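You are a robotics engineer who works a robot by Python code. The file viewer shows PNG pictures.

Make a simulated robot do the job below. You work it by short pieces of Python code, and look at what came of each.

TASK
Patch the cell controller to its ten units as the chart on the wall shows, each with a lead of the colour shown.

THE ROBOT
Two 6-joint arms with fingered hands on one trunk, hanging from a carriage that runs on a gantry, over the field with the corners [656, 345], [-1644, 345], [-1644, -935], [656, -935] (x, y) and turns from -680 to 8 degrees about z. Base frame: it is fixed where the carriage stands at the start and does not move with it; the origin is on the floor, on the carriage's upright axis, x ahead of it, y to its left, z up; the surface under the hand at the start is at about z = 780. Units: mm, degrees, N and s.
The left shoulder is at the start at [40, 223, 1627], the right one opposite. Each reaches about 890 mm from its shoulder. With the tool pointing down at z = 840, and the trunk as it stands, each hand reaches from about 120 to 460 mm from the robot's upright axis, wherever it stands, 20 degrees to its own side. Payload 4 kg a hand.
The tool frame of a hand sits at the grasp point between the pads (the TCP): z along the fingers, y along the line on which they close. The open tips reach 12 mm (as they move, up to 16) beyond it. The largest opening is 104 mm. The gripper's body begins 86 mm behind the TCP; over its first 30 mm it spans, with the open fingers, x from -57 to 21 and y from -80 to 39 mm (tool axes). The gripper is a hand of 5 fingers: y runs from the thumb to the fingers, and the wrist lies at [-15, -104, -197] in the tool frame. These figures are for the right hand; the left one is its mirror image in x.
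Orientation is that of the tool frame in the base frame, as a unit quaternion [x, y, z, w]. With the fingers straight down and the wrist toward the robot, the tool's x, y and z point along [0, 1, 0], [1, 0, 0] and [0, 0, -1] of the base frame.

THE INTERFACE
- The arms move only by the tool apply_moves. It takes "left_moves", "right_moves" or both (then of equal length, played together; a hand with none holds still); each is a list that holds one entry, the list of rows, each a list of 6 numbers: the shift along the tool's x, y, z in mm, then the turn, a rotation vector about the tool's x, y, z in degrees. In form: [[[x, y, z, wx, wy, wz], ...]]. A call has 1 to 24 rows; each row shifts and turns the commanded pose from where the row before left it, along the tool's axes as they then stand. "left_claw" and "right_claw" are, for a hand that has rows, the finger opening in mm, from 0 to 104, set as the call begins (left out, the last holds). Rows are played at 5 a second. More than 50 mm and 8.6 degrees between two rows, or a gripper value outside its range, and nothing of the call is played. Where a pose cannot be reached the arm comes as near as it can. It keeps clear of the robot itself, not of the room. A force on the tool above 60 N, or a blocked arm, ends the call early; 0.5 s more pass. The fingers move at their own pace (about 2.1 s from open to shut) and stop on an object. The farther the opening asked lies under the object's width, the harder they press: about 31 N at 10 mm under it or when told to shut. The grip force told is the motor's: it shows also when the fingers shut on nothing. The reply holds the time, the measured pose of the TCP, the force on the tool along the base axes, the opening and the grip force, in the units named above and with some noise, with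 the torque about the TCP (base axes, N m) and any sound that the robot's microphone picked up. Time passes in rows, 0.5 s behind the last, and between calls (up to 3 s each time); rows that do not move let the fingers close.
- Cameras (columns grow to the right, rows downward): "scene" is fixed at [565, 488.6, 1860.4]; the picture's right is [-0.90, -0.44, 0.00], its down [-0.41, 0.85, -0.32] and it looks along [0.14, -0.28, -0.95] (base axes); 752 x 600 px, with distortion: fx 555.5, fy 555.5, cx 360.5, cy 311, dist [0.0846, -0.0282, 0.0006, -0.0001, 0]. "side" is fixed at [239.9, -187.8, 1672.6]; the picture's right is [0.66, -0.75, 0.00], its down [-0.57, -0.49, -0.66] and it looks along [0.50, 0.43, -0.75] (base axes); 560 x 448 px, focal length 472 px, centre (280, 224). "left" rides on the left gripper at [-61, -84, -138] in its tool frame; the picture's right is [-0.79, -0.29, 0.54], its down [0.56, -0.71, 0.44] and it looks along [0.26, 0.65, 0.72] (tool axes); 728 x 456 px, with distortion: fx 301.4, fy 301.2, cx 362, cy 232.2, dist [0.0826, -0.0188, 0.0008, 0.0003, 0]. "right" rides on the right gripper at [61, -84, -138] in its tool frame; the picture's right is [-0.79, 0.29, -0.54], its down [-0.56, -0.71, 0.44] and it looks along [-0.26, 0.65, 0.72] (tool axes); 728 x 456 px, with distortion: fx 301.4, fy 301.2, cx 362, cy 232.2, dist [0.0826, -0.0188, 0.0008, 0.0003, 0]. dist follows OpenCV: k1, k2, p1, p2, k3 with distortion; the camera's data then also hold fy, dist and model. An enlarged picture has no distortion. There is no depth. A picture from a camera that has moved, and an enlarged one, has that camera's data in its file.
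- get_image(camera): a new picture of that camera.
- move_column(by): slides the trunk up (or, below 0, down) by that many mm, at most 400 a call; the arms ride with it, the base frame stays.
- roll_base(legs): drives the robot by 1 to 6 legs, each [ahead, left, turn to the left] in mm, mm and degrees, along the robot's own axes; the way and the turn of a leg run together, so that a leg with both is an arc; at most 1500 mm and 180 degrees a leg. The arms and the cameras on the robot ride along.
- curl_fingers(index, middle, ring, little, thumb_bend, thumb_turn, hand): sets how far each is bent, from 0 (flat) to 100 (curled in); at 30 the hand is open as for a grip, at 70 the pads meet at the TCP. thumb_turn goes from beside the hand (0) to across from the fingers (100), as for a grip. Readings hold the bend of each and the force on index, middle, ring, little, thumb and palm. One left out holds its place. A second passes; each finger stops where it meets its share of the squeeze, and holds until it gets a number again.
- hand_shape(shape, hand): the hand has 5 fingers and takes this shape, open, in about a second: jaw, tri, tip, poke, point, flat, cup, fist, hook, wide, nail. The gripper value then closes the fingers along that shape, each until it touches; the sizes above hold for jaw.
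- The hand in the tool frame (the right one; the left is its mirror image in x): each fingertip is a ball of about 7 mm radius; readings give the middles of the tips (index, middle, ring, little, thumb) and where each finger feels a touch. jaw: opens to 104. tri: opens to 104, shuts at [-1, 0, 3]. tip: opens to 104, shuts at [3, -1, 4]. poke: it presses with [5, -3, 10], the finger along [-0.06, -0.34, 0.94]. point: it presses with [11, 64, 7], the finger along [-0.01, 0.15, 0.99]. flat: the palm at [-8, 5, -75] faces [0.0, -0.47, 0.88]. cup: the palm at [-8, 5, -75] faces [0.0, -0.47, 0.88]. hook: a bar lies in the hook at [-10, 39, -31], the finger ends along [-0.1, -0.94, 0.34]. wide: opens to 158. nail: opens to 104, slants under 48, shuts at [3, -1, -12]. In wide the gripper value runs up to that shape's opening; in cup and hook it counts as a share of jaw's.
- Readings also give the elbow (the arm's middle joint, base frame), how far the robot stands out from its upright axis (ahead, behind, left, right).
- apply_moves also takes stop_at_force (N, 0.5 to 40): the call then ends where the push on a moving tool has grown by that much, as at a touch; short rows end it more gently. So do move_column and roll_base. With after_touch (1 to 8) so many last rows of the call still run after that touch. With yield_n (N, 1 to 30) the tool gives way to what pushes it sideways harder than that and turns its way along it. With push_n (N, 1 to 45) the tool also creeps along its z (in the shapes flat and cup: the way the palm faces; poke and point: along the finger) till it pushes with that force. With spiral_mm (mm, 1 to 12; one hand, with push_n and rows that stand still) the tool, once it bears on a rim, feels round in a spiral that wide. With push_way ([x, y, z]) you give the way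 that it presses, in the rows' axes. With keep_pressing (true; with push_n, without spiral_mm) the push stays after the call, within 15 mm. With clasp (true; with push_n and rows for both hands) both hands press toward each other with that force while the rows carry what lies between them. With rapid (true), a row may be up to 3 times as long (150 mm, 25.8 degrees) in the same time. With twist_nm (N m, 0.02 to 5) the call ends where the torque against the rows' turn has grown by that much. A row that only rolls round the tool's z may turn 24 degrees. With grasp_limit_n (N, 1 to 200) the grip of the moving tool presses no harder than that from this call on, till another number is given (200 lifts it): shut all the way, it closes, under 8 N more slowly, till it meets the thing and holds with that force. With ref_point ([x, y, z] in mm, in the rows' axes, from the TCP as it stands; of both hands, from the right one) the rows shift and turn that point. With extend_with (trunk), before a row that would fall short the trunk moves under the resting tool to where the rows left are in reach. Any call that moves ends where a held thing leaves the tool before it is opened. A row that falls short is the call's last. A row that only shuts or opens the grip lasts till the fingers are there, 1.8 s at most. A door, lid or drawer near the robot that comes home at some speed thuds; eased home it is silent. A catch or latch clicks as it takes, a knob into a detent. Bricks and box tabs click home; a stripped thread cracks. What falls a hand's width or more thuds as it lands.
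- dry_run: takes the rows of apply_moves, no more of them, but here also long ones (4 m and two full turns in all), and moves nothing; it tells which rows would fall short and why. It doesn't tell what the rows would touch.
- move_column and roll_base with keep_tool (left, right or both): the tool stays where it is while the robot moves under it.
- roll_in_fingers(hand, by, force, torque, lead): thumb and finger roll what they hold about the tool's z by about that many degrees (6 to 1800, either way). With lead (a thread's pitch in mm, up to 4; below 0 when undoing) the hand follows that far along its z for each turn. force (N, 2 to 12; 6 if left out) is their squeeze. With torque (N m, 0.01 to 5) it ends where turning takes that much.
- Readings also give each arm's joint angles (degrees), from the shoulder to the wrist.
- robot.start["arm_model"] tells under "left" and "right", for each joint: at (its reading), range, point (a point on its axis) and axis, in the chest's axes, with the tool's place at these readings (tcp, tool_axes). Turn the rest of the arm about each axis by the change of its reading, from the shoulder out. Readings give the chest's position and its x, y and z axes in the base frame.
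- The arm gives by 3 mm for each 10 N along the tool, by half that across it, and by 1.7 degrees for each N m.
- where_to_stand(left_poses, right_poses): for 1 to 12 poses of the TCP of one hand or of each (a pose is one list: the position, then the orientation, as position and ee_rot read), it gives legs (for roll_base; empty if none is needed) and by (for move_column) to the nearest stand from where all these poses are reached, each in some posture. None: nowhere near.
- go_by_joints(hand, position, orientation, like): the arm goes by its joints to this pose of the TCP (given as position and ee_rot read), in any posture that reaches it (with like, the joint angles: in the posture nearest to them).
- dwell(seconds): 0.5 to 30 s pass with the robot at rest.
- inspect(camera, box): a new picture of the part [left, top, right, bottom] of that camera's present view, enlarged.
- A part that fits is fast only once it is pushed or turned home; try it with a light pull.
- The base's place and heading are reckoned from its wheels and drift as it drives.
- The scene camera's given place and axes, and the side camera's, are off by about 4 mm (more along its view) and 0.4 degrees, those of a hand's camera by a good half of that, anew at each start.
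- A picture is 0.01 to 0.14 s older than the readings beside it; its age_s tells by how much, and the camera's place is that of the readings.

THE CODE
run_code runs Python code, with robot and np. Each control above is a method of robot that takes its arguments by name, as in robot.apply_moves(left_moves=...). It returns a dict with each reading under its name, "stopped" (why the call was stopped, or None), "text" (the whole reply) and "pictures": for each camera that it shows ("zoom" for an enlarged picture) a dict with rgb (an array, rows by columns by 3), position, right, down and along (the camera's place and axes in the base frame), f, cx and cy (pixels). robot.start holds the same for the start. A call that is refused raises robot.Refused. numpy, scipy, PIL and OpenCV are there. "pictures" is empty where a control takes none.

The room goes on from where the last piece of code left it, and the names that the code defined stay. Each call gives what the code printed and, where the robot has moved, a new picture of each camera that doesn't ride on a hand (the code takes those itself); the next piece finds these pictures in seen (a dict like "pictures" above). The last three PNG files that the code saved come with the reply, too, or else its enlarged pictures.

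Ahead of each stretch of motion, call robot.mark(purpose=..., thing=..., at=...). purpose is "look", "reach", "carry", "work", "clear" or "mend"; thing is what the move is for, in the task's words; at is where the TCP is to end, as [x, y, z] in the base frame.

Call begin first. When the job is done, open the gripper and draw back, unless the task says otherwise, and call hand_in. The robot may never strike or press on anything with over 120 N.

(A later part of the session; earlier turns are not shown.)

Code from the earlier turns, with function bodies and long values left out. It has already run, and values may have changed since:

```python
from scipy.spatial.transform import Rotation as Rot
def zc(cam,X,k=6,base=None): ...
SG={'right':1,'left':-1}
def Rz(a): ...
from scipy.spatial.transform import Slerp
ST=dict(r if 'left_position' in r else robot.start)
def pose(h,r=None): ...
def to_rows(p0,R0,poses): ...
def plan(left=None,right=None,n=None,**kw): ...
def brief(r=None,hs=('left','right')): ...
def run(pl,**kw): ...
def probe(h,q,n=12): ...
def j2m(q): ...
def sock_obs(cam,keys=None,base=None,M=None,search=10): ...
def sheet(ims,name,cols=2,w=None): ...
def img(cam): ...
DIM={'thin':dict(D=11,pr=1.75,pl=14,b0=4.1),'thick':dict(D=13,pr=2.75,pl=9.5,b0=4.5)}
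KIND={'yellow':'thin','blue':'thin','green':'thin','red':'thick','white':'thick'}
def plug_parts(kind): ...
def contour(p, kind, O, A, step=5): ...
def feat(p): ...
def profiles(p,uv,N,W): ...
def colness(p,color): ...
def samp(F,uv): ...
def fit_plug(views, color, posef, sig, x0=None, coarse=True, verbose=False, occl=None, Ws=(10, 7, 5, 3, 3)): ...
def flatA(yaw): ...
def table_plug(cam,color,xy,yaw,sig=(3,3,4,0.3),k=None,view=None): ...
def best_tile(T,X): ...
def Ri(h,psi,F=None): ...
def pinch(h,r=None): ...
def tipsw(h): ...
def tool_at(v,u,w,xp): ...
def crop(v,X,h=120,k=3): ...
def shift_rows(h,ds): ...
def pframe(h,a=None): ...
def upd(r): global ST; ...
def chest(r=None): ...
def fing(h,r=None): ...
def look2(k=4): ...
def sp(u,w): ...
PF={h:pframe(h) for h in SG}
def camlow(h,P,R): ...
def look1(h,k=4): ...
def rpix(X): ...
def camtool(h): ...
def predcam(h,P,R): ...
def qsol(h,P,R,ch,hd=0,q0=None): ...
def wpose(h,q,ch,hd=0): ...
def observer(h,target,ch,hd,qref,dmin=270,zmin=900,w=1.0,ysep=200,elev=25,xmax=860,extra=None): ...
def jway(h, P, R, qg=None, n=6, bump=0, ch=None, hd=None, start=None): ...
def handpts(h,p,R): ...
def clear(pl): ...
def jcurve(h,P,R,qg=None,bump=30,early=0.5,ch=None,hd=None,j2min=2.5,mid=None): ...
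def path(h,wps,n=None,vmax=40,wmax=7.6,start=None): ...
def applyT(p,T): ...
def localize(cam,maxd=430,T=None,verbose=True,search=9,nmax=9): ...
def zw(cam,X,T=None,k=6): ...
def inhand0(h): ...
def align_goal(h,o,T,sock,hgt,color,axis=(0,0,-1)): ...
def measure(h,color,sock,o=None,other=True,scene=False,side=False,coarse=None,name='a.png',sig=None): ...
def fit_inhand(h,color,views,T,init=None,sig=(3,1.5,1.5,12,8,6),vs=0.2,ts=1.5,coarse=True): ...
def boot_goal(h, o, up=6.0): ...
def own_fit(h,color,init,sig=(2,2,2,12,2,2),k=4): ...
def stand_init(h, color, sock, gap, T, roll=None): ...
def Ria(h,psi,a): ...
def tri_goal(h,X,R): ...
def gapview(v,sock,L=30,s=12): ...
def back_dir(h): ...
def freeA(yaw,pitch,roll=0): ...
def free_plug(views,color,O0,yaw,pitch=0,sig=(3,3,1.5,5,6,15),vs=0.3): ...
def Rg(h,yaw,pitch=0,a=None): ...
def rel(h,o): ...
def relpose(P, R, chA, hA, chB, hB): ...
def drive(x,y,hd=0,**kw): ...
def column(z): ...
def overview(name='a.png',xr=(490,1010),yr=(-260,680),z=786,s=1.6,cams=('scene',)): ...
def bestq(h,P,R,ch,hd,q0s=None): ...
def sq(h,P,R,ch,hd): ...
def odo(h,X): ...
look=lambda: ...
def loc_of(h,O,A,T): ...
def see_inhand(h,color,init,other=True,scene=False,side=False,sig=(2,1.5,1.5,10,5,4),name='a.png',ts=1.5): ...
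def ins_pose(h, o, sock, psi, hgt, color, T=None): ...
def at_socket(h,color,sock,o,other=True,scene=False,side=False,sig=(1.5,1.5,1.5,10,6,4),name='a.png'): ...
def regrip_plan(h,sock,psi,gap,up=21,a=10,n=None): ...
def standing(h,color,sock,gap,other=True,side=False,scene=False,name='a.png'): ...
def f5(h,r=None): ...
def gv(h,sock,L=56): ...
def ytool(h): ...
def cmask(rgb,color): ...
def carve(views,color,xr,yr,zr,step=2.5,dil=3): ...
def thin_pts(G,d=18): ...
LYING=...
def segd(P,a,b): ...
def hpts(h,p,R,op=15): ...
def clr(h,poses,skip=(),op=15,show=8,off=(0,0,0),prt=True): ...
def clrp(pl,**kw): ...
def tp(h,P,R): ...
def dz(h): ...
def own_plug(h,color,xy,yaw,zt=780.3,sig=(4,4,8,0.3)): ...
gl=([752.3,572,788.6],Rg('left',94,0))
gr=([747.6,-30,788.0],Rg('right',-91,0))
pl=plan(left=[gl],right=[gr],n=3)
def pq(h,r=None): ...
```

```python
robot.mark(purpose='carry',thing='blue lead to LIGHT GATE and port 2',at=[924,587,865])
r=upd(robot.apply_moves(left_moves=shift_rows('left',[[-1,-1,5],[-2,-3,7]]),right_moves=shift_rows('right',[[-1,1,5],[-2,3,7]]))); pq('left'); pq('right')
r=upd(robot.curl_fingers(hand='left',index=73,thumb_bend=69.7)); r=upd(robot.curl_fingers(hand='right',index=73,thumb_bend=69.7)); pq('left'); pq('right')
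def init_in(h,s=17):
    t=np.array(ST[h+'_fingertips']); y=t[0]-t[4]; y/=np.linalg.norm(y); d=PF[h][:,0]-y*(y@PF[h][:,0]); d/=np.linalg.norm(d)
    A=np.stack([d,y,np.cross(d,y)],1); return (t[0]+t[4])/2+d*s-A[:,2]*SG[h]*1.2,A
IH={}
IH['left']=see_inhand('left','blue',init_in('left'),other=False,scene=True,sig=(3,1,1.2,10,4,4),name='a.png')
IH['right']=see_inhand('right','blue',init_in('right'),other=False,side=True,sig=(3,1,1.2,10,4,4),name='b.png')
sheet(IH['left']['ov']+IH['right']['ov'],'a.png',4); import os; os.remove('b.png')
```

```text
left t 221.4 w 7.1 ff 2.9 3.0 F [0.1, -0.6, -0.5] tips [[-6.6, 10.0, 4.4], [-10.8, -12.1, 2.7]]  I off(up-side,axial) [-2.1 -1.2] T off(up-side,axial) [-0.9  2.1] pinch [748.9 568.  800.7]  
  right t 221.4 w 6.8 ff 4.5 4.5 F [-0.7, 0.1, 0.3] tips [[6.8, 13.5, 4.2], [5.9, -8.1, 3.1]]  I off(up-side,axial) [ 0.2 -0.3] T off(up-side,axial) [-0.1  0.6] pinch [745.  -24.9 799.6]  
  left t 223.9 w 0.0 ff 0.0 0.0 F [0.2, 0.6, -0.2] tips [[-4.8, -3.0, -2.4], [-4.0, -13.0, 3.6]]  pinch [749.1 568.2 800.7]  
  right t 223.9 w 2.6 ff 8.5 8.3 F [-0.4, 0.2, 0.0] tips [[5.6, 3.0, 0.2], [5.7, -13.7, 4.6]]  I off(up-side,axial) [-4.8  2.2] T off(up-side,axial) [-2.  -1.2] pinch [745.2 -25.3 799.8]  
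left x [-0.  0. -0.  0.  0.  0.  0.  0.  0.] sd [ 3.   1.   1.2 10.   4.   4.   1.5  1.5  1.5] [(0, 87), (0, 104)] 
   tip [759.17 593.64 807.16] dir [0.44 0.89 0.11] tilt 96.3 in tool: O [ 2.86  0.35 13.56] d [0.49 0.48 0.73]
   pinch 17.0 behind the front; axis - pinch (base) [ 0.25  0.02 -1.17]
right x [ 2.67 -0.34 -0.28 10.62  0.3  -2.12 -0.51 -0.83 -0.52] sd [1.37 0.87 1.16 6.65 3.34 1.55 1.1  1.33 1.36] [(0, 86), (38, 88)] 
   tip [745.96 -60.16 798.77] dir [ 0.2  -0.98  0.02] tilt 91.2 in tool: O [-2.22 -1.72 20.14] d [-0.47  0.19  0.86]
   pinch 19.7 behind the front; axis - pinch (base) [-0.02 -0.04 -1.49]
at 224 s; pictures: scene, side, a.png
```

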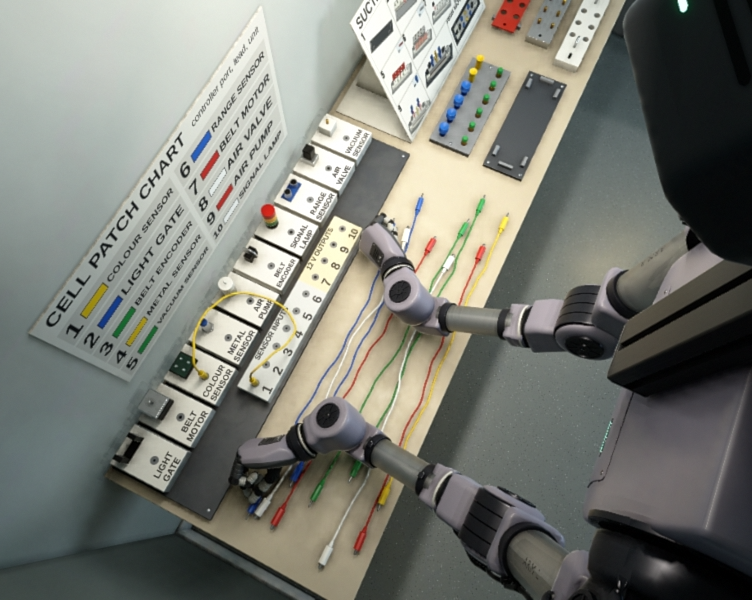

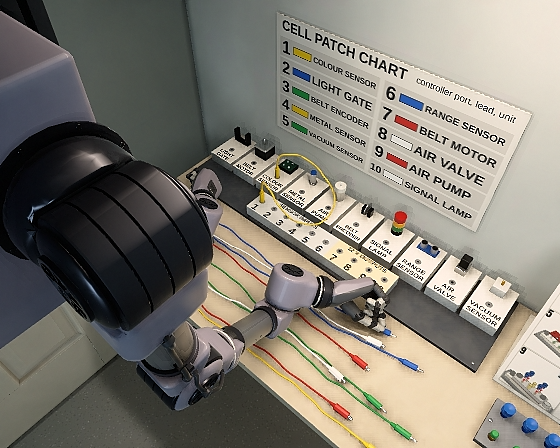

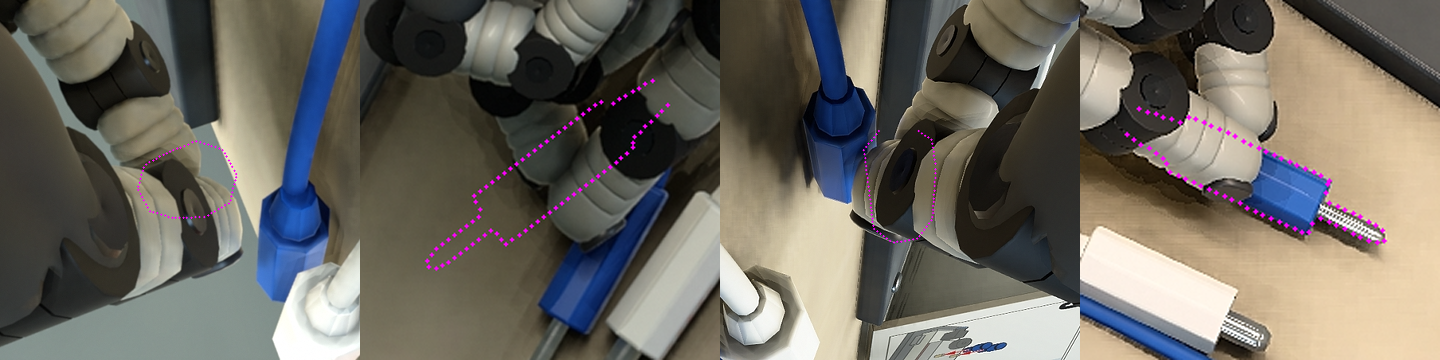

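```python
bL=table_plug('scene','blue',(733,588),90,sig=(5,4,8,0.3)); bR=table_plug('side','blue',(738,-45),-80,sig=(5,4,8,0.3))
wL=table_plug('scene','white',(718,590),88,sig=(5,4,8,0.3))
aL=own_plug('left','blue',odo('left',bL['O'])[:2],bL['yaw']); aR=own_plug('right','blue',odo('right',bR['O'])[:2],bR['yaw'])
sheet(bL['ov']+wL['ov']+bR['ov']+aL['ov']+aR['ov'],'a.png',5)
sheet([zc('scene',[735,560,790]),zc('side',[735,-20,790])],'b.png',2)
```

```text
scene blue front [734.06 592.72 785.5 ] yaw 88.6 sd [0.1  0.24 0.38 0.3 ] [(66, 103)]
side blue front [750.61 -44.57 785.52] yaw -77.9 sd [0.23 0.22 1.   0.3 ] [(35, 88)]
scene white front [719.38 590.07 786.52] yaw 81.8 sd [0.12 0.19 0.28 0.3 ] [(76, 97)]
left own view: front [735.21 602.49 786.55] mid [734.61 585.5 ] yaw 88.0 sd [0.45 1.32 0.53 0.2 ] [(37, 86)]
right own view: front [750.37 -46.13 786.03] mid [747.22 -29.42] yaw -79.3 sd [0.7  1.41 0.53 0.26] [(22, 87)]
at 224 s; pictures: a.png, b.png
```

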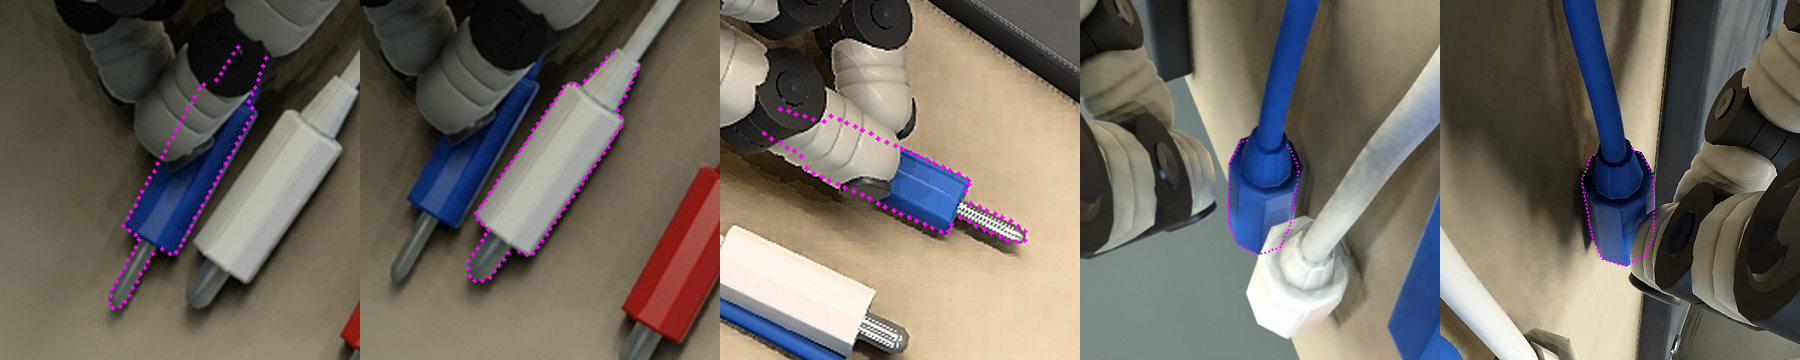

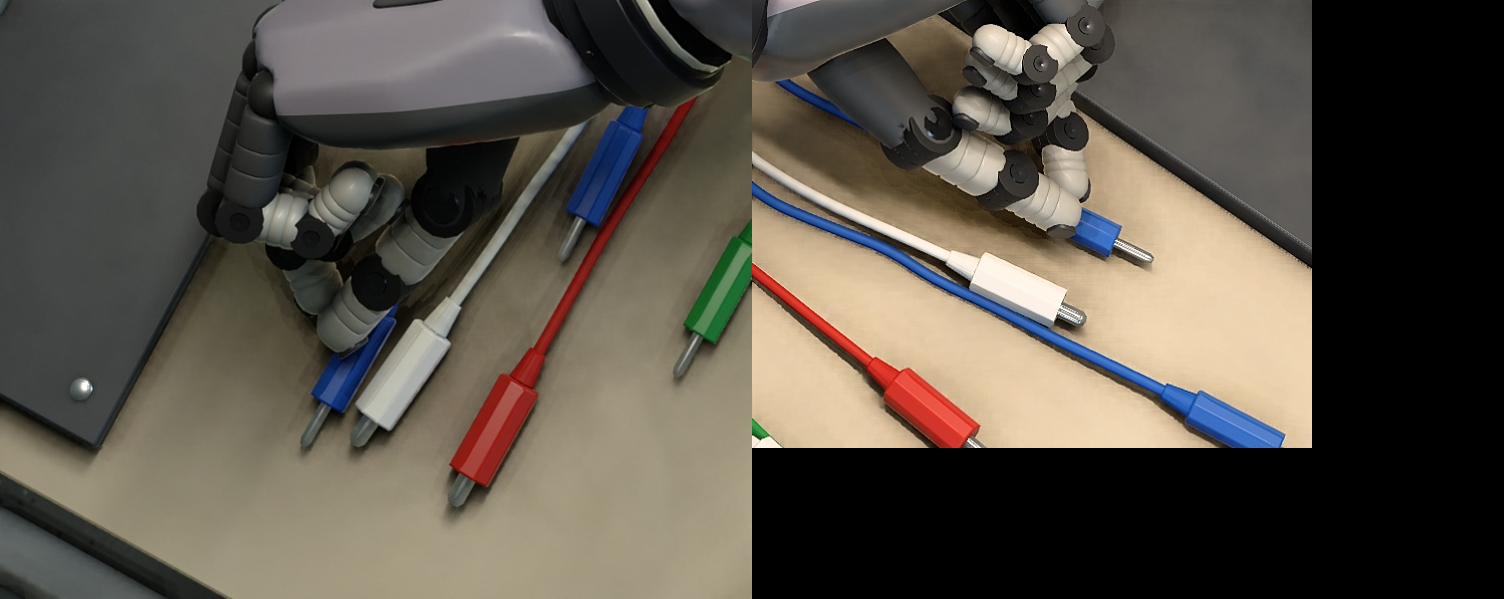

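```python
robot.mark(purpose='mend',thing='both plugs of the blue lead',at=[745,573,788])
r=upd(robot.curl_fingers(hand='left',index=63.5,thumb_bend=65)); r=upd(robot.curl_fingers(hand='right',index=63.5,thumb_bend=65)); fing('left'); fing('right')
LYING['L3l']=((715,560),(719.4,590),6.5)
ty=-ST['left_fingertips'][4][1]-1.3
wl=[([x-2.3+ty,572,z],Rg('left',89,0)) for x,z in ((726.5,800.5),(726.5,796.5),(728,793.5),(732,791),(737.5,790))]
wr=[([745.3,-28,z],Rg('right',-80,0)) for z in (799.5,796,793,791,789.5)]
pl={'left':[tp('left',*w) for w in wl],'right':[tp('right',*w) for w in wr]}
pl={h:[ (0.5*(pose(h)[0]+ps[0][0]),Slerp([0,1],Rot.from_matrix(np.array([pose(h)[1],ps[0][1]])))(0.5).as_matrix()) ]+ps for h,ps in pl.items()}
clr('left',pl['left'],off=(2.8,0,0)); clr('right',pl['right'],off=(-1.3,-2,0))
r=run(pl,stop_at_force=5); fing('left'); fing('right')
bL=table_plug('scene','blue',(748,592),88,sig=(5,4,8,0.3)); bR=table_plug('side','blue',bR['O'][:2],bR['yaw'],sig=(3,3,8,0.3))
aL=own_plug('left','blue',odo('left',bL['O'])[:2],bL['yaw'],sig=(3,1,6,0.5)); aR=own_plug('right','blue',odo('right',bR['O'])[:2],bR['yaw'],sig=(3,1,6,0.5))
sheet(bL['ov']+bR['ov']+aL['ov']+aR['ov'],'a.png',4)
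```

```text
left bend [63.0, 93.0, 95.0, 96.0, 64.0, 97.0] tips [-7.3, 15.7, 3.9] [-6.0, -14.5, 3.7] ff 0.1 0.1 w 16.2 grip 0.0 F [0.0, 0.3, 0.0] touch [] tipsw [[766.1, 568.9, 799.6], [735.9, 568.1, 800.5]] 
  right bend [64.0, 93.0, 95.0, 96.0, 66.0, 98.0] tips [6.7, 16.1, 4.3] [6.1, -15.5, 4.2] ff 0.1 0.0 w 16.0 grip 0.0 F [1.2, 0.3, -0.5] touch [] tipsw [[762.6, -25.3, 798.8], [731.0, -25.9, 798.9]] 
   left clear: L3l/ttip -0 @3, table/ttip 3 @5, plate/iDIP 6 @5
   right clear: L3r/tIP 2 @5, table/ttip 2 @5
  left bend [63.0, 93.0, 95.0, 96.0, 64.0, 97.0] tips [-7.3, 15.7, 3.9] [-6.8, -14.5, 3.1] ff 0.0 0.1 w 16.2 grip 0.1 F [0.3, 1.2, 0.4] touch [] tipsw [[757.3, 571.0, 791.0], [727.1, 572.1, 791.3]] stopped in row 6 (left hand): the force on the tool changed by as much as was asked; the commanded pose now lies on the row's line, as far along as the tool got
  right bend [64.0, 93.0, 95.0, 96.0, 65.0, 98.0] tips [6.7, 16.1, 4.3] [6.1, -15.5, 4.2] ff 0.0 0.1 w 16.1 grip 0.1 F [-0.3, 0.0, 0.2] touch [] tipsw [[762.4, -26.9, 793.5], [731.5, -33.3, 793.7]] stopped in row 6 (left hand): the force on the tool changed by as much as was asked; the commanded pose now lies on the row's line, as far along as the tool got
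scene blue front [744.95 592.67 785.5 ] yaw 84.4 sd [0.11 0.23 0.37 0.3 ] [(58, 102)]
side blue front [750.87 -44.48 785.5 ] yaw -78.6 sd [0.22 0.21 0.41 0.3 ] [(53, 87)]
left own view: front [744.27 593.29 786.22] mid [743.22 576.32] yaw 86.5 sd [0.69 0.74 1.17 0.13] [(45, 104)]
right own view: front [748.16 -43.4  786.69] mid [744.79 -26.73] yaw -78.6 sd [0.44 0.54 0.43 0.1 ] [(66, 113)]
at 228 s; pictures: scene, side, a.png
```

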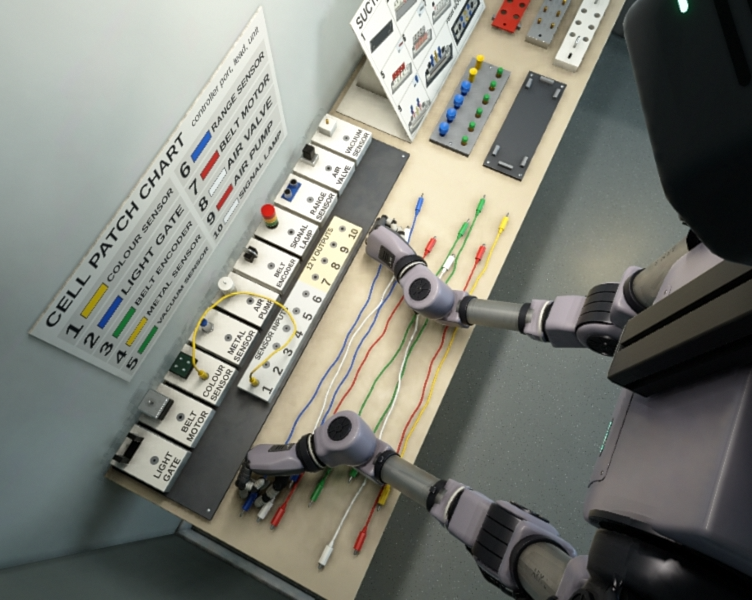

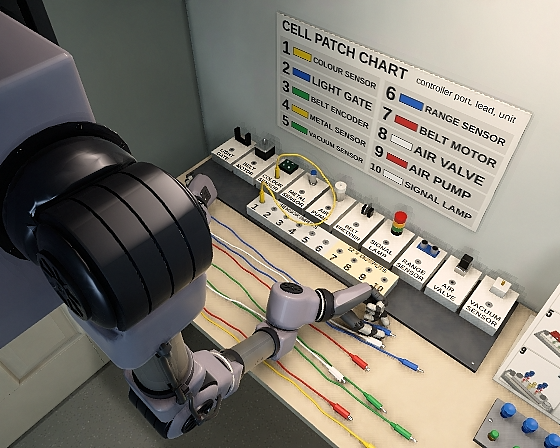

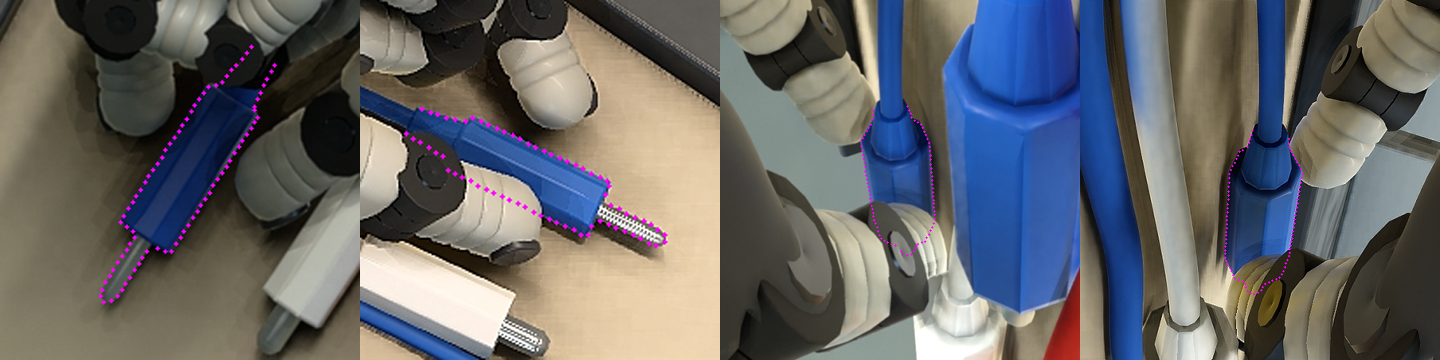

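```python
def touching(h): 
    f=ST[h+'_finger forces']; return max(f[0],f[4])>0.5
def touchdown(goals,zmin=785.5):
    # goals: hand -> (pinch xy, R); go down until the nails touch the table
    hs=list(goals); pl=plan(**{h:[(np.r_[goals[h][0],min(pinch(h)[2],789.3)],goals[h][1])] for h in hs},n=2)
    for h in hs:
        p,R=pl[h][-1]; pl[h]+=[(p+[0,0,-1.2*k],R) for k in (1,2,3)]
    r=run(pl,stop_at_force=2.2)
    for it in range(2):
        todo=[h for h in hs if not touching(h) and pinch(h)[2]>zmin+1.2]
        if not todo: break
        rows={}
        for h in todo:
            e=np.r_[np.array(goals[h][0])-pinch(h)[:2],0]; rows[h+'_moves']=shift_rows(h,[e+[0,0,-1.2],[0,0,-1.2],[0,0,-1.2]])
        r=upd(robot.apply_moves(**rows,stop_at_force=2.2))
    for h in hs: fing(h)
robot.mark(purpose='reach',thing='both plugs of the blue lead',at=[743,575,788])
touchdown({'left':([742.8,574.5],Rg('left',86.5,0)),'right':([744.6,-27.8],Rg('right',-79,0))})
```

```text
left bend [61.0, 93.0, 95.0, 96.0, 65.0, 97.0] tips [-7.8, 18.4, 4.8] [-6.1, -16.7, 3.4] ff 0.0 2.2 w 18.8 grip 0.4 F [0.2, -0.2, 2.4] touch [[-10.5, -19.7, 11.9]] tipsw [[762.2, 573.1, 786.2], [727.2, 575.6, 787.9]] stopped in row 4 (left hand): the force on the tool changed by as much as was asked; the commanded pose now lies on the row's line, as far along as the tool got
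  right bend [62.0, 93.0, 95.0, 96.0, 63.0, 97.0] tips [6.7, 16.9, 4.2] [6.5, -15.5, 3.1] ff 1.2 0.3 w 17.3 grip 1.3 F [-0.2, 0.1, 0.8] touch [[11.5, 16.5, 11.8]] tipsw [[762.7, -23.8, 787.5], [730.9, -30.1, 787.6]] stopped in row 4 (left hand): the force on the tool changed by as much as was asked; the commanded pose now lies on the row's line, as far along as the tool got
at 229 s; pictures: scene, side
```

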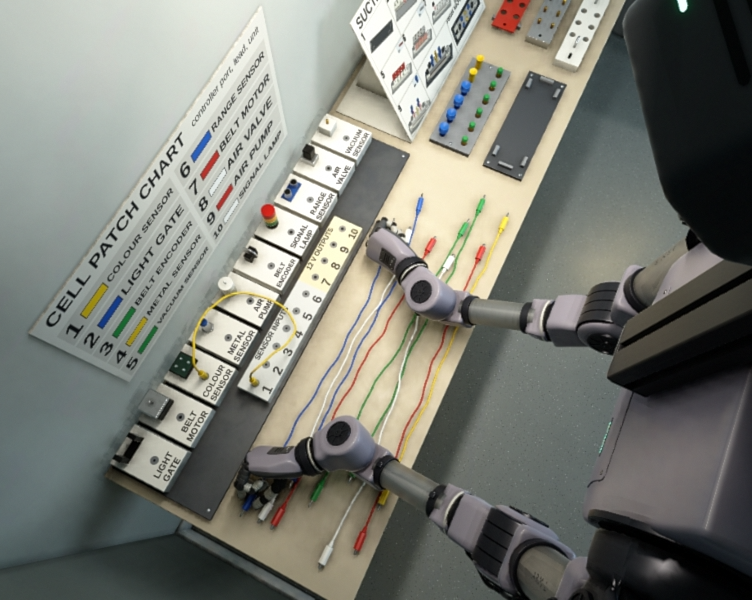

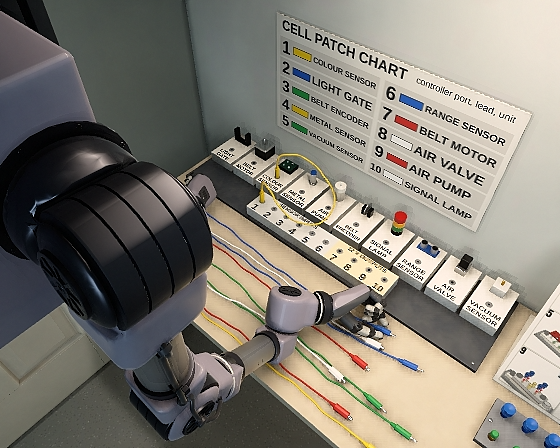

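```python
r=upd(robot.apply_moves(left_moves=shift_rows('left',[[-0.7,0,0.7]]),right_moves=shift_rows('right',[[-0.5,0,0.7]]))); fing('left'); fing('right')
r=upd(robot.curl_fingers(hand='left',index=72,thumb_bend=69,thumb_turn=95.8)); pq('left')
r=upd(robot.curl_fingers(hand='right',index=72,thumb_bend=69)); pq('right'); pq('left')
sheet([crop(zc(h,pinch(h),4),pinch(h),200,1) for h in ('left','right')]+[crop(zc('side',pinch('right')),pinch('right'),100,2)],'a.png',3)
```

```text
left bend [63.0, 93.0, 95.0, 96.0, 62.0, 96.0] tips [-7.0, 17.5, 3.9] [-7.1, -14.8, 2.9] ff 0.0 1.2 w 16.9 grip 0.9 F [0.7, -0.4, 1.1] touch [[-11.9, -17.4, 10.7]] tipsw [[759.6, 573.5, 787.6], [727.4, 575.3, 787.6]] 
  right bend [64.0, 93.0, 95.0, 96.0, 65.0, 97.0] tips [6.2, 16.1, 2.6] [5.5, -16.2, 4.5] ff 0.0 0.2 w 16.5 grip 0.7 F [0.8, -0.8, -0.2] touch [] tipsw [[761.5, -20.3, 789.4], [730.5, -29.4, 788.6]] 
  left t 231.0 w 3.4 ff 12.3 13.6 F [-2.1, 0.7, 4.8] tips [[-6.0, 5.6, 2.6], [-5.7, -14.4, 5.0]]  I off(up-side,axial) [-1.2 -0.8] T off(up-side,axial) [-1.4 -1. ] pinch [740.8 575.1 789.7]  
  right t 232.1 w 4.7 ff 12.9 12.2 F [-0.8, 0.1, 0.1] tips [[6.3, 5.9, 2.2], [3.8, -13.8, 3.5]]  I off(up-side,axial) [-0.4  2.5] T off(up-side,axial) [-3.   1.2] pinch [744.7 -25.  789.1]  
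  left t 232.1 w 3.7 ff 12.4 13.3 F [-1.6, 0.5, 4.0] tips [[-5.7, 4.5, 2.3], [-5.7, -14.4, 5.0]]  I off(up-side,axial) [-0.7  0.2] T off(up-side,axial) [-2.3 -1. ] pinch [740.9 574.9 789.6]
at 232 s; pictures: scene, side, a.png
```

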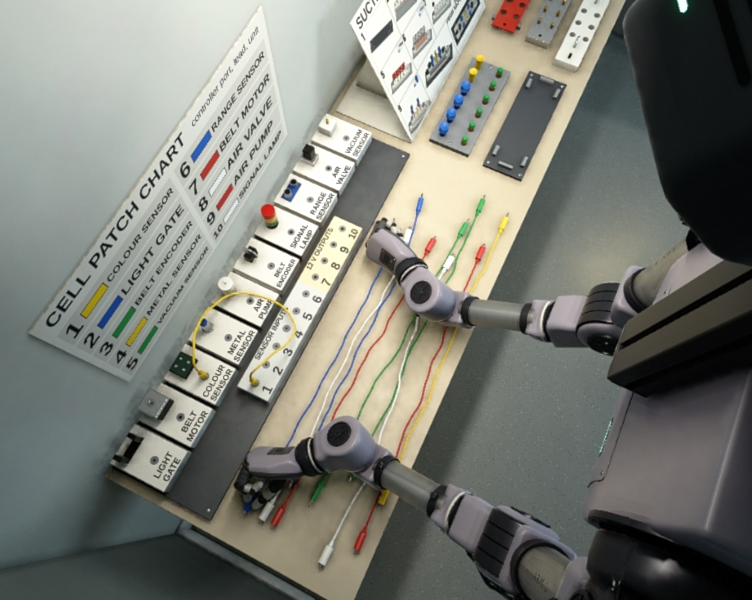

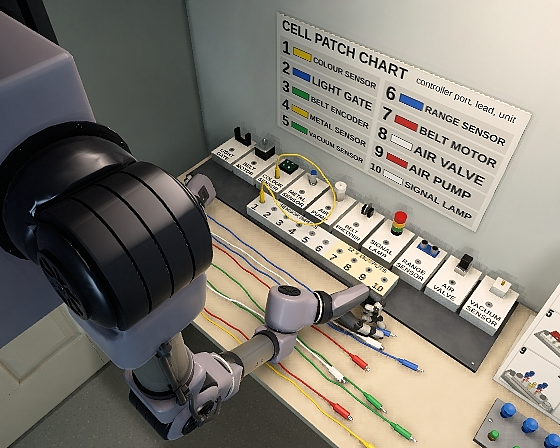

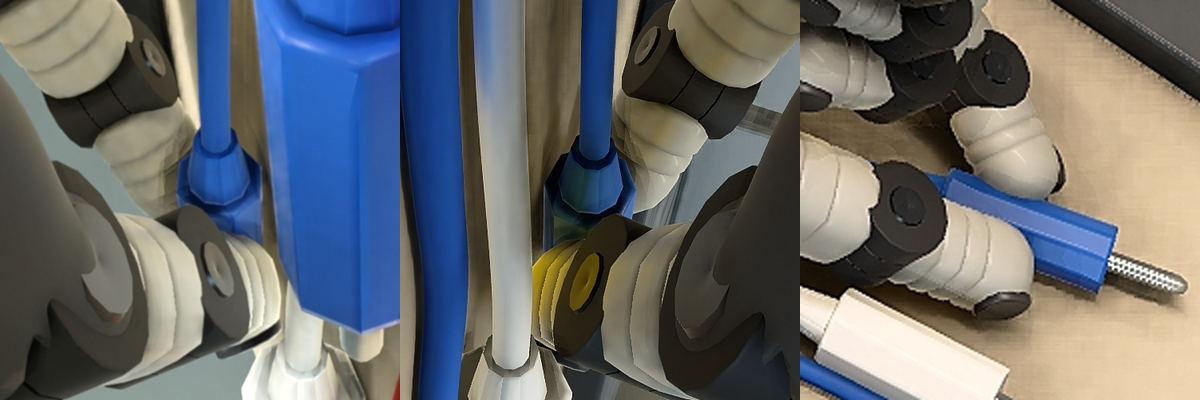

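```python
robot.mark(purpose='mend',thing='both plugs of the blue lead',at=[737,575,788])
cs={}
for h in ('left','right'):
    t=np.array(tipsw(h)); cs[h]=t.mean(0)
r=upd(robot.curl_fingers(hand='left',index=65,thumb_bend=66)); r=upd(robot.curl_fingers(hand='right',index=65,thumb_bend=66)); fing('left'); fing('right'); print(cs)
bL=table_plug('scene','blue',(742,592),85,sig=(5,4,8,0.3)); bR=table_plug('side','blue',(746,-45),-78,sig=(3,3,8,0.3))
aL=own_plug('left','blue',odo('left',bL['O'])[:2],bL['yaw'],sig=(3,1,6,0.5)); aR=own_plug('right','blue',odo('right',bR['O'])[:2],bR['yaw'],sig=(3,1,6,0.5))
sheet(bL['ov']+bR['ov']+aL['ov']+aR['ov'],'a.png',4)
```

```text
left bend [65.0, 93.0, 95.0, 96.0, 66.0, 98.0] tips [-6.7, 14.1, 4.4] [-4.7, -13.7, 2.3] ff 0.0 0.1 w 12.7 grip 0.0 F [-0.4, -0.3, 0.2] touch [] tipsw [[755.7, 573.7, 787.9], [727.9, 575.0, 790.3]] 
  right bend [66.0, 93.0, 95.0, 96.0, 67.0, 100.0] tips [6.5, 14.4, 3.8] [2.8, -15.9, 3.6] ff 0.0 0.0 w 15.5 grip 0.0 F [-0.5, 0.3, -0.3] touch [] tipsw [[760.6, -23.5, 787.4], [731.3, -31.7, 790.3]] 
{'left': array([737.3 , 575.75, 789.8 ]), 'right': array([742.  , -25.15, 789.95])}
scene blue front [745.28 590.97 785.5 ] yaw 83.7 sd [0.11 0.22 0.5  0.3 ] [(48, 102)]
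side blue front [750.84 -44.76 785.53] yaw -80.5 sd [0.27 0.37 0.63 0.3 ] [(26, 87)]
left own view: front [741.72 591.74 786.69] mid [740.4  574.79] yaw 85.5 sd [0.74 0.74 1.1  0.12] [(33, 109)]
right own view: front [753.81 -42.41 786.77] mid [747.11 -26.78] yaw -66.8 sd [0.64 0.76 0.6  0.11] [(30, 87)]
at 235 s; pictures: scene, side, a.png
```

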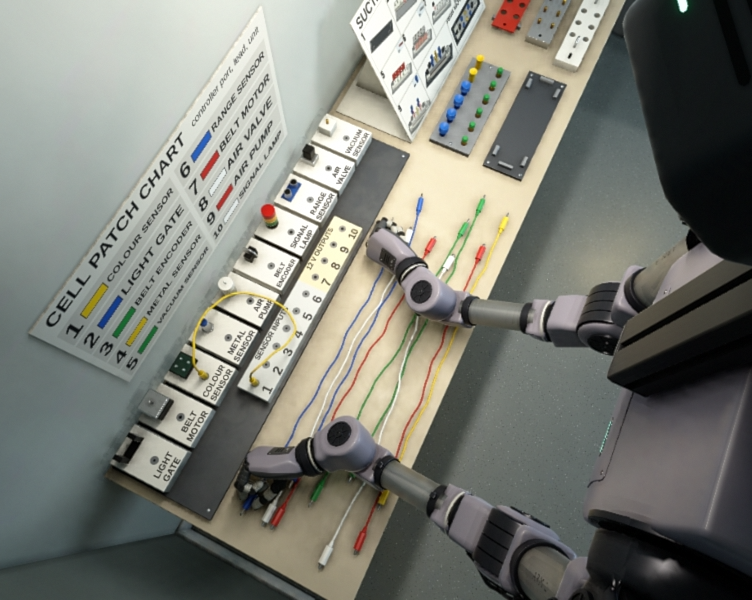

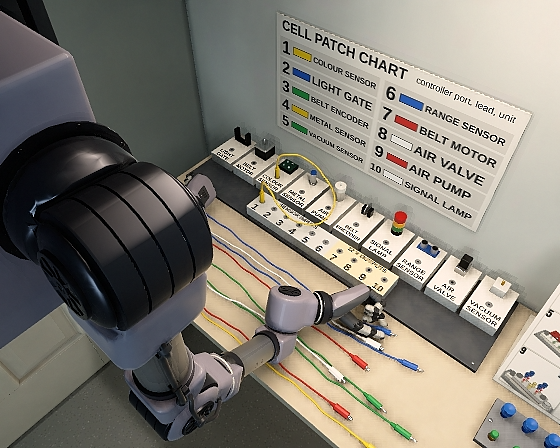

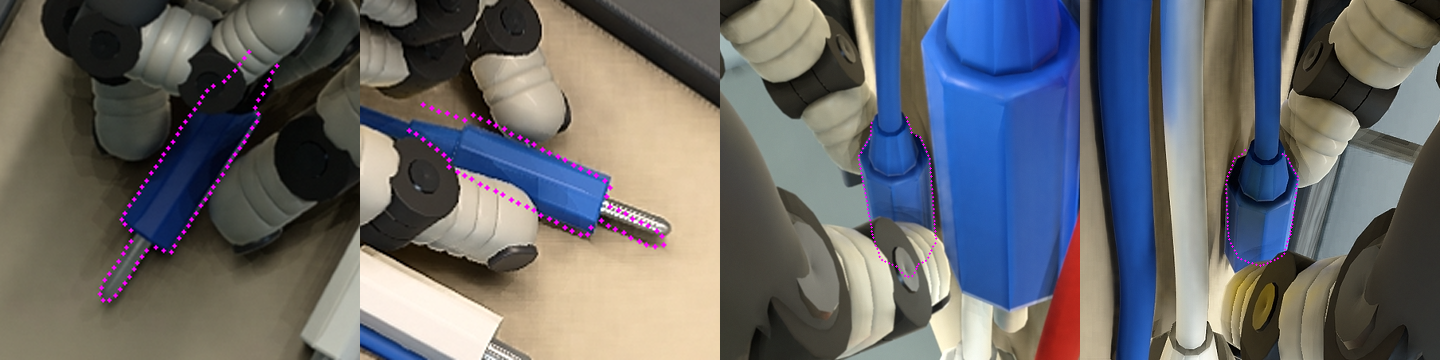

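```python
def dual_plug(h,color,O,yaw,cams,sig=(3,3,1.2,6,3,20),zt=780.0):
    # own camera (arm frame) plus fixed cameras; result in the arm's own frame
    off=odo(h,O)-np.array(O); O0=np.array(O)+off; O0[2]=zt+DIM[KIND[color]]['D']/2
    vs=[zc(h,O0-flatA(yaw)[:,0]*20,4)]
    for c in cams:
        v=zc(c,np.array(O)-flatA(yaw)[:,0]*10,6)
        if v is not None: v=dict(v); v['position']=np.array(v['position'])+[off[0],off[1],0]; vs.append(v)
    o=free_plug(vs,color,O0,yaw,0,sig=sig,vs=1.2); print('    mid',(o['O']-o['A'][:,0]*17).round(1)); return o
aL=dual_plug('left','blue',[745,591,785.5],84.5,['scene']); aR=dual_plug('right','blue',[752.5,-44,785.5],-70,['side','scene'])
sheet(aL['ov']+aR['ov'],'a.png',5)
```

```text
blue front [742.3  591.49 786.36] yaw 84.2 pitch 0.8 roll -6.9 sd [0.57 0.7  0.16 0.36 0.28 1.99] [(43, 108), (62, 102)]
    mid [740.6 574.6 786.6]
blue front [750.9  -43.01 787.18] yaw -72.2 pitch 0.2 roll -10.2 sd [0.51 0.59 0.15 0.39 0.26 2.3 ] [(47, 96), (52, 88), (13, 75)]
    mid [745.7 -26.8 787.2]
at 235 s; pictures: a.png
```

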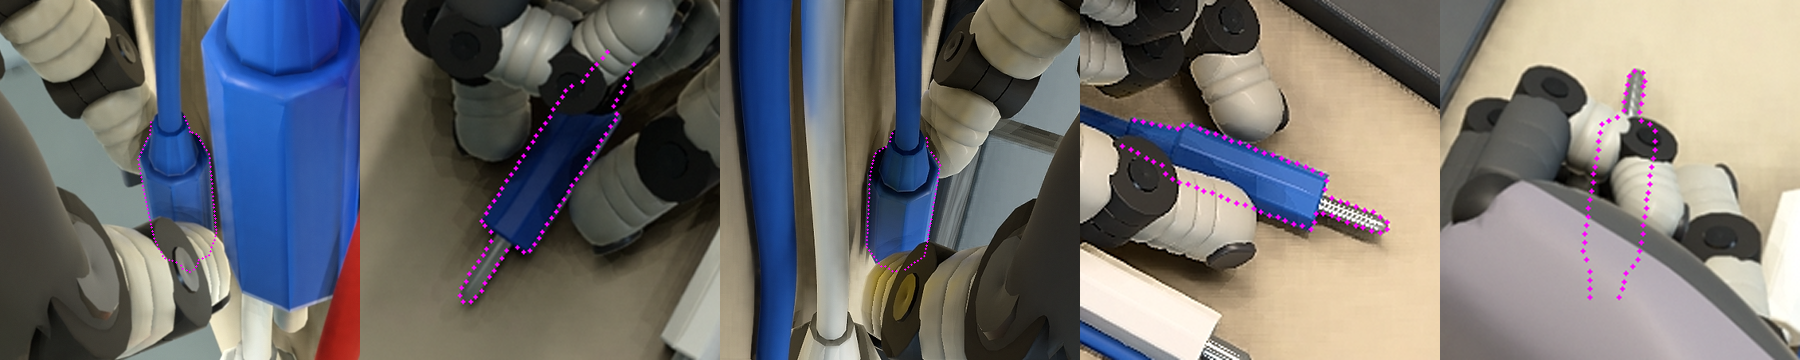

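```python
TURN={'left':95.3,'right':95.3}
r=upd(robot.curl_fingers(hand='left',index=65,thumb_bend=66,thumb_turn=TURN['left'])); r=upd(robot.curl_fingers(hand='right',index=65,thumb_bend=66,thumb_turn=TURN['right'])); fing('left'); fing('right')
def small(goals,stop=2.2,n=3,dzs=1.0):
    rows={}
    for h,(xy,R1) in goals.items():
        p,R=pose(h); P=pinch(h); ps=[]
        for k in range(n):
            Pk=np.r_[xy,P[2]-dzs*k]; ps.append(tp(h,Pk,R1))
        rows[h+'_moves']=[to_rows(p,R,ps)]
    return upd(robot.apply_moves(**rows,stop_at_force=stop))
r=small({'left':([739.5,574.7],Rg('left',85,0)),'right':([744.6,-27.3],Rg('right',-75,0))},n=4,dzs=0.8); fing('left'); fing('right')
```

```text
left bend [65.0, 93.0, 95.0, 96.0, 66.0, 97.0] tips [-6.7, 14.1, 4.4] [-5.9, -13.8, 3.3] ff 0.0 0.1 w 12.7 grip 0.1 F [-0.1, 0.3, -0.9] touch [] tipsw [[755.7, 573.7, 787.8], [727.9, 575.4, 788.7]] 
  right bend [65.0, 93.0, 95.0, 96.0, 66.0, 97.0] tips [7.2, 13.2, 4.1] [6.3, -15.0, 4.2] ff 0.0 0.0 w 12.8 grip 0.0 F [1.0, -0.1, -0.1] touch [] tipsw [[759.6, -23.7, 786.8], [732.2, -30.5, 787.1]] 
  left bend [65.0, 93.0, 95.0, 96.0, 66.0, 98.0] tips [-6.7, 14.1, 4.4] [-5.9, -13.8, 3.3] ff 0.3 1.3 w 12.7 grip 0.6 F [0.1, 0.6, 1.2] touch [[-9.7, -16.7, 12.0]] tipsw [[756.1, 574.1, 787.1], [728.3, 576.9, 787.8]] stopped in row 4 (right hand): the force on the tool changed by as much as was asked; the commanded pose now lies on the row's line, as far along as the tool got
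  right bend [65.0, 93.0, 95.0, 96.0, 65.0, 98.0] tips [7.2, 13.7, 4.4] [5.4, -14.3, 3.5] ff 0.2 0.9 w 12.5 grip 0.3 F [-0.7, -0.6, 0.6] touch [[9.6, -16.2, 11.3]] tipsw [[758.4, -22.9, 787.3], [731.6, -31.1, 788.9]] stopped in row 4 (right hand): the force on the tool changed by as much as was asked; the commanded pose now lies on the row's line, as far along as the tool got
at 238 s; pictures: scene, side
```

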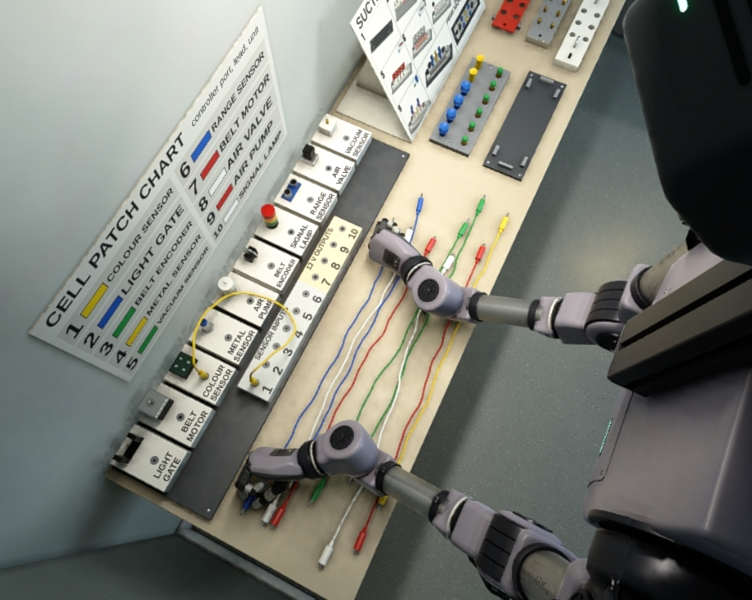

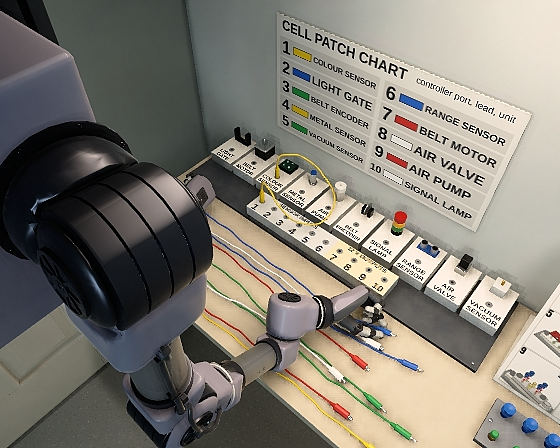

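```python
r=upd(robot.curl_fingers(hand='left',index=69,thumb_bend=69.7,thumb_turn=TURN['left']+0.3)); pq('left')
r=upd(robot.curl_fingers(hand='right',index=69,thumb_bend=69.7,thumb_turn=TURN['right']+0.3)); pq('right'); pq('left')
print(ST['left_bend'],ST['right_bend'])
sheet([crop(zc(h,pinch(h),4),pinch(h),200,1) for h in ('left','right')]+[crop(zc('side',pinch('right')),pinch('right'),100,2)],'a.png',3)
```

```text
left t 239.2 w 7.0 ff 4.2 4.1 F [0.6, -0.2, 0.4] tips [[-6.7, 7.4, 3.0], [-4.7, -14.3, 3.1]]  I off(up-side,axial) [-0.   1.8] T off(up-side,axial) [-0.7 -0.6] pinch [740.3 575.2 787.6]  
  right t 240.3 w 6.6 ff 5.9 6.3 F [-0.4, 0.2, 0.3] tips [[5.6, 5.8, 3.2], [5.5, -15.3, 2.8]]  I off(up-side,axial) [-0.2 -0.8] T off(up-side,axial) [-0.2  0.6] pinch [742.8 -27.1 788.3]  
  left t 240.3 w 7.0 ff 4.1 4.2 F [-0.1, 0.3, 0.4] tips [[-6.7, 7.4, 3.0], [-4.3, -14.6, 1.6]]  I off(up-side,axial) [-0.4  1.4] T off(up-side,axial) [-2.9  0.8] pinch [740.5 575.1 787.8]  
[69.0, 93.0, 95.0, 96.0, 64.0, 98.0] [70.0, 93.0, 95.0, 96.0, 63.0, 97.0]
at 241 s; pictures: scene, side, a.png
```

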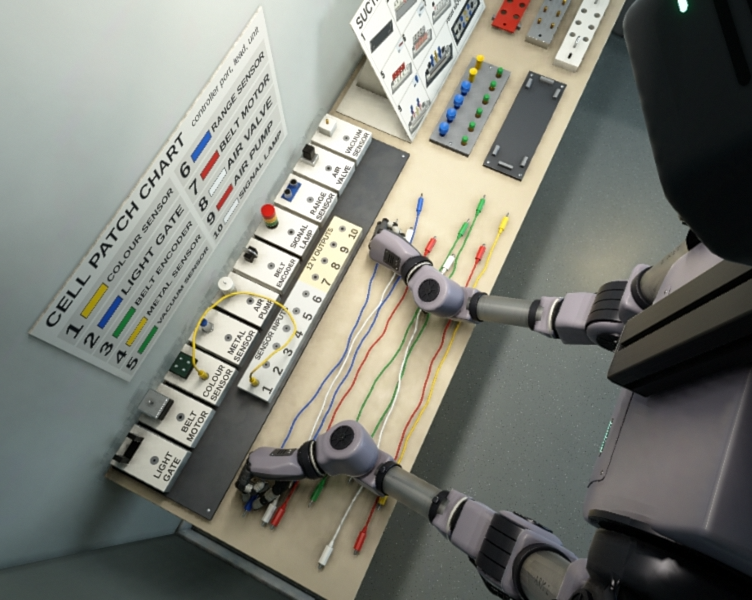

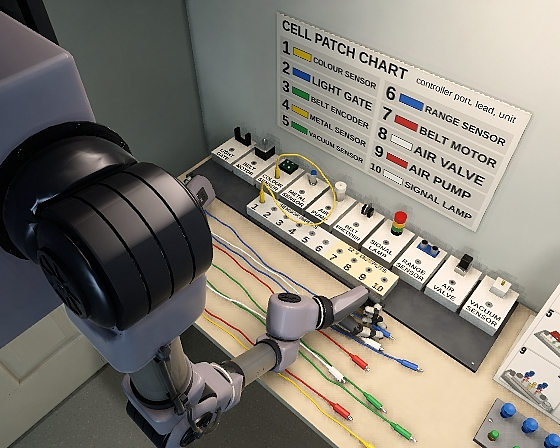

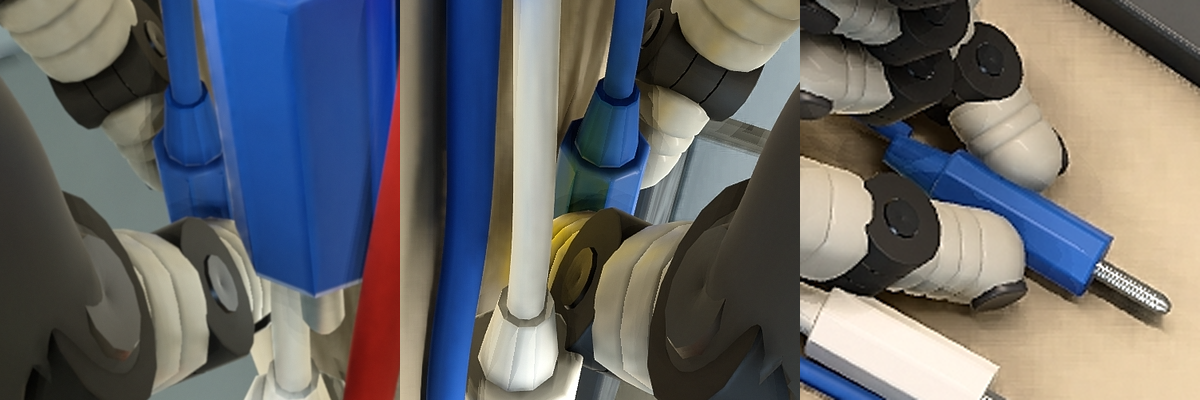

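```python
robot.mark(purpose='carry',thing='blue lead to LIGHT GATE and port 2',at=[924,587,865])
r=upd(robot.apply_moves(left_moves=shift_rows('left',[[0,-1,5],[0,-3,10]]),right_moves=shift_rows('right',[[0,1,5],[0,3,10]]))); pq('left'); pq('right')
def init_in(h,s=17):
    t=np.array(ST[h+'_fingertips']); y=np.array([0,1,0.035]); d=PF[h][:,0]-y*(y@PF[h][:,0]); d/=np.linalg.norm(d); y/=np.linalg.norm(y)
    A=np.stack([d,y,np.cross(d,y)],1); return (t[0]+t[4])/2+d*s-A[:,2]*SG[h]*0.8,A
IH['left']=see_inhand('left','blue',init_in('left'),other=False,scene=True,sig=(3,1.5,1.5,12,5,6))
IH['right']=see_inhand('right','blue',init_in('right'),other=False,side=True,sig=(3,1.5,1.5,12,5,6))
sheet(IH['left']['ov']+IH['right']['ov'],'a.png',4)
```

```text
left t 241.5 w 7.0 ff 4.2 4.1 F [0.4, 0.5, -0.7] tips [[-6.7, 7.4, 3.0], [-4.3, -14.6, 1.6]]  I off(up-side,axial) [0.2 1.6] T off(up-side,axial) [-2.   0.7] pinch [739.3 570.6 801.7]  
  right t 241.5 w 7.1 ff 5.3 5.2 F [-0.6, 0.0, -0.1] tips [[7.3, 14.1, 5.5], [4.5, -7.3, 2.1]]  I off(up-side,axial) [ 1.4 -0.6] T off(up-side,axial) [-2.2  1.1] pinch [743.2 -23.6 803.9]  
left x [-1.3   1.87 -0.35  6.2   0.17 -4.11 -1.65  1.1  -0.14] sd [0.9  0.65 0.14 1.9  0.33 0.54 0.75 0.84 1.48] [(42, 130), (46, 106)] 
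   tip [740.36 600.67 803.63] dir [0.02 1.   0.  ] tilt 90.1 in tool: O [ 1.25 -3.44 16.44] d [ 0.46 -0.1   0.88]
   pinch 15.6 behind the front; axis - pinch (base) [ 1.77 -0.03 -0.44]
right x [ -0.34   0.48  -1.55 -11.68  -1.59 -13.75   1.65   1.43   1.09] sd [0.83 0.63 0.11 1.42 0.2  0.45 0.97 0.79 1.3 ] [(66, 150), (56, 87)] 
   tip [749.01 -53.43 802.89] dir [ 0.02 -1.    0.02] tilt 91.3 in tool: O [ 0.24 -0.69 18.92] d [-0.47 -0.27  0.84]
   pinch 16.5 behind the front; axis - pinch (base) [ 0.38 -0.05 -2.34]
at 242 s; pictures: scene, side, a.png
```

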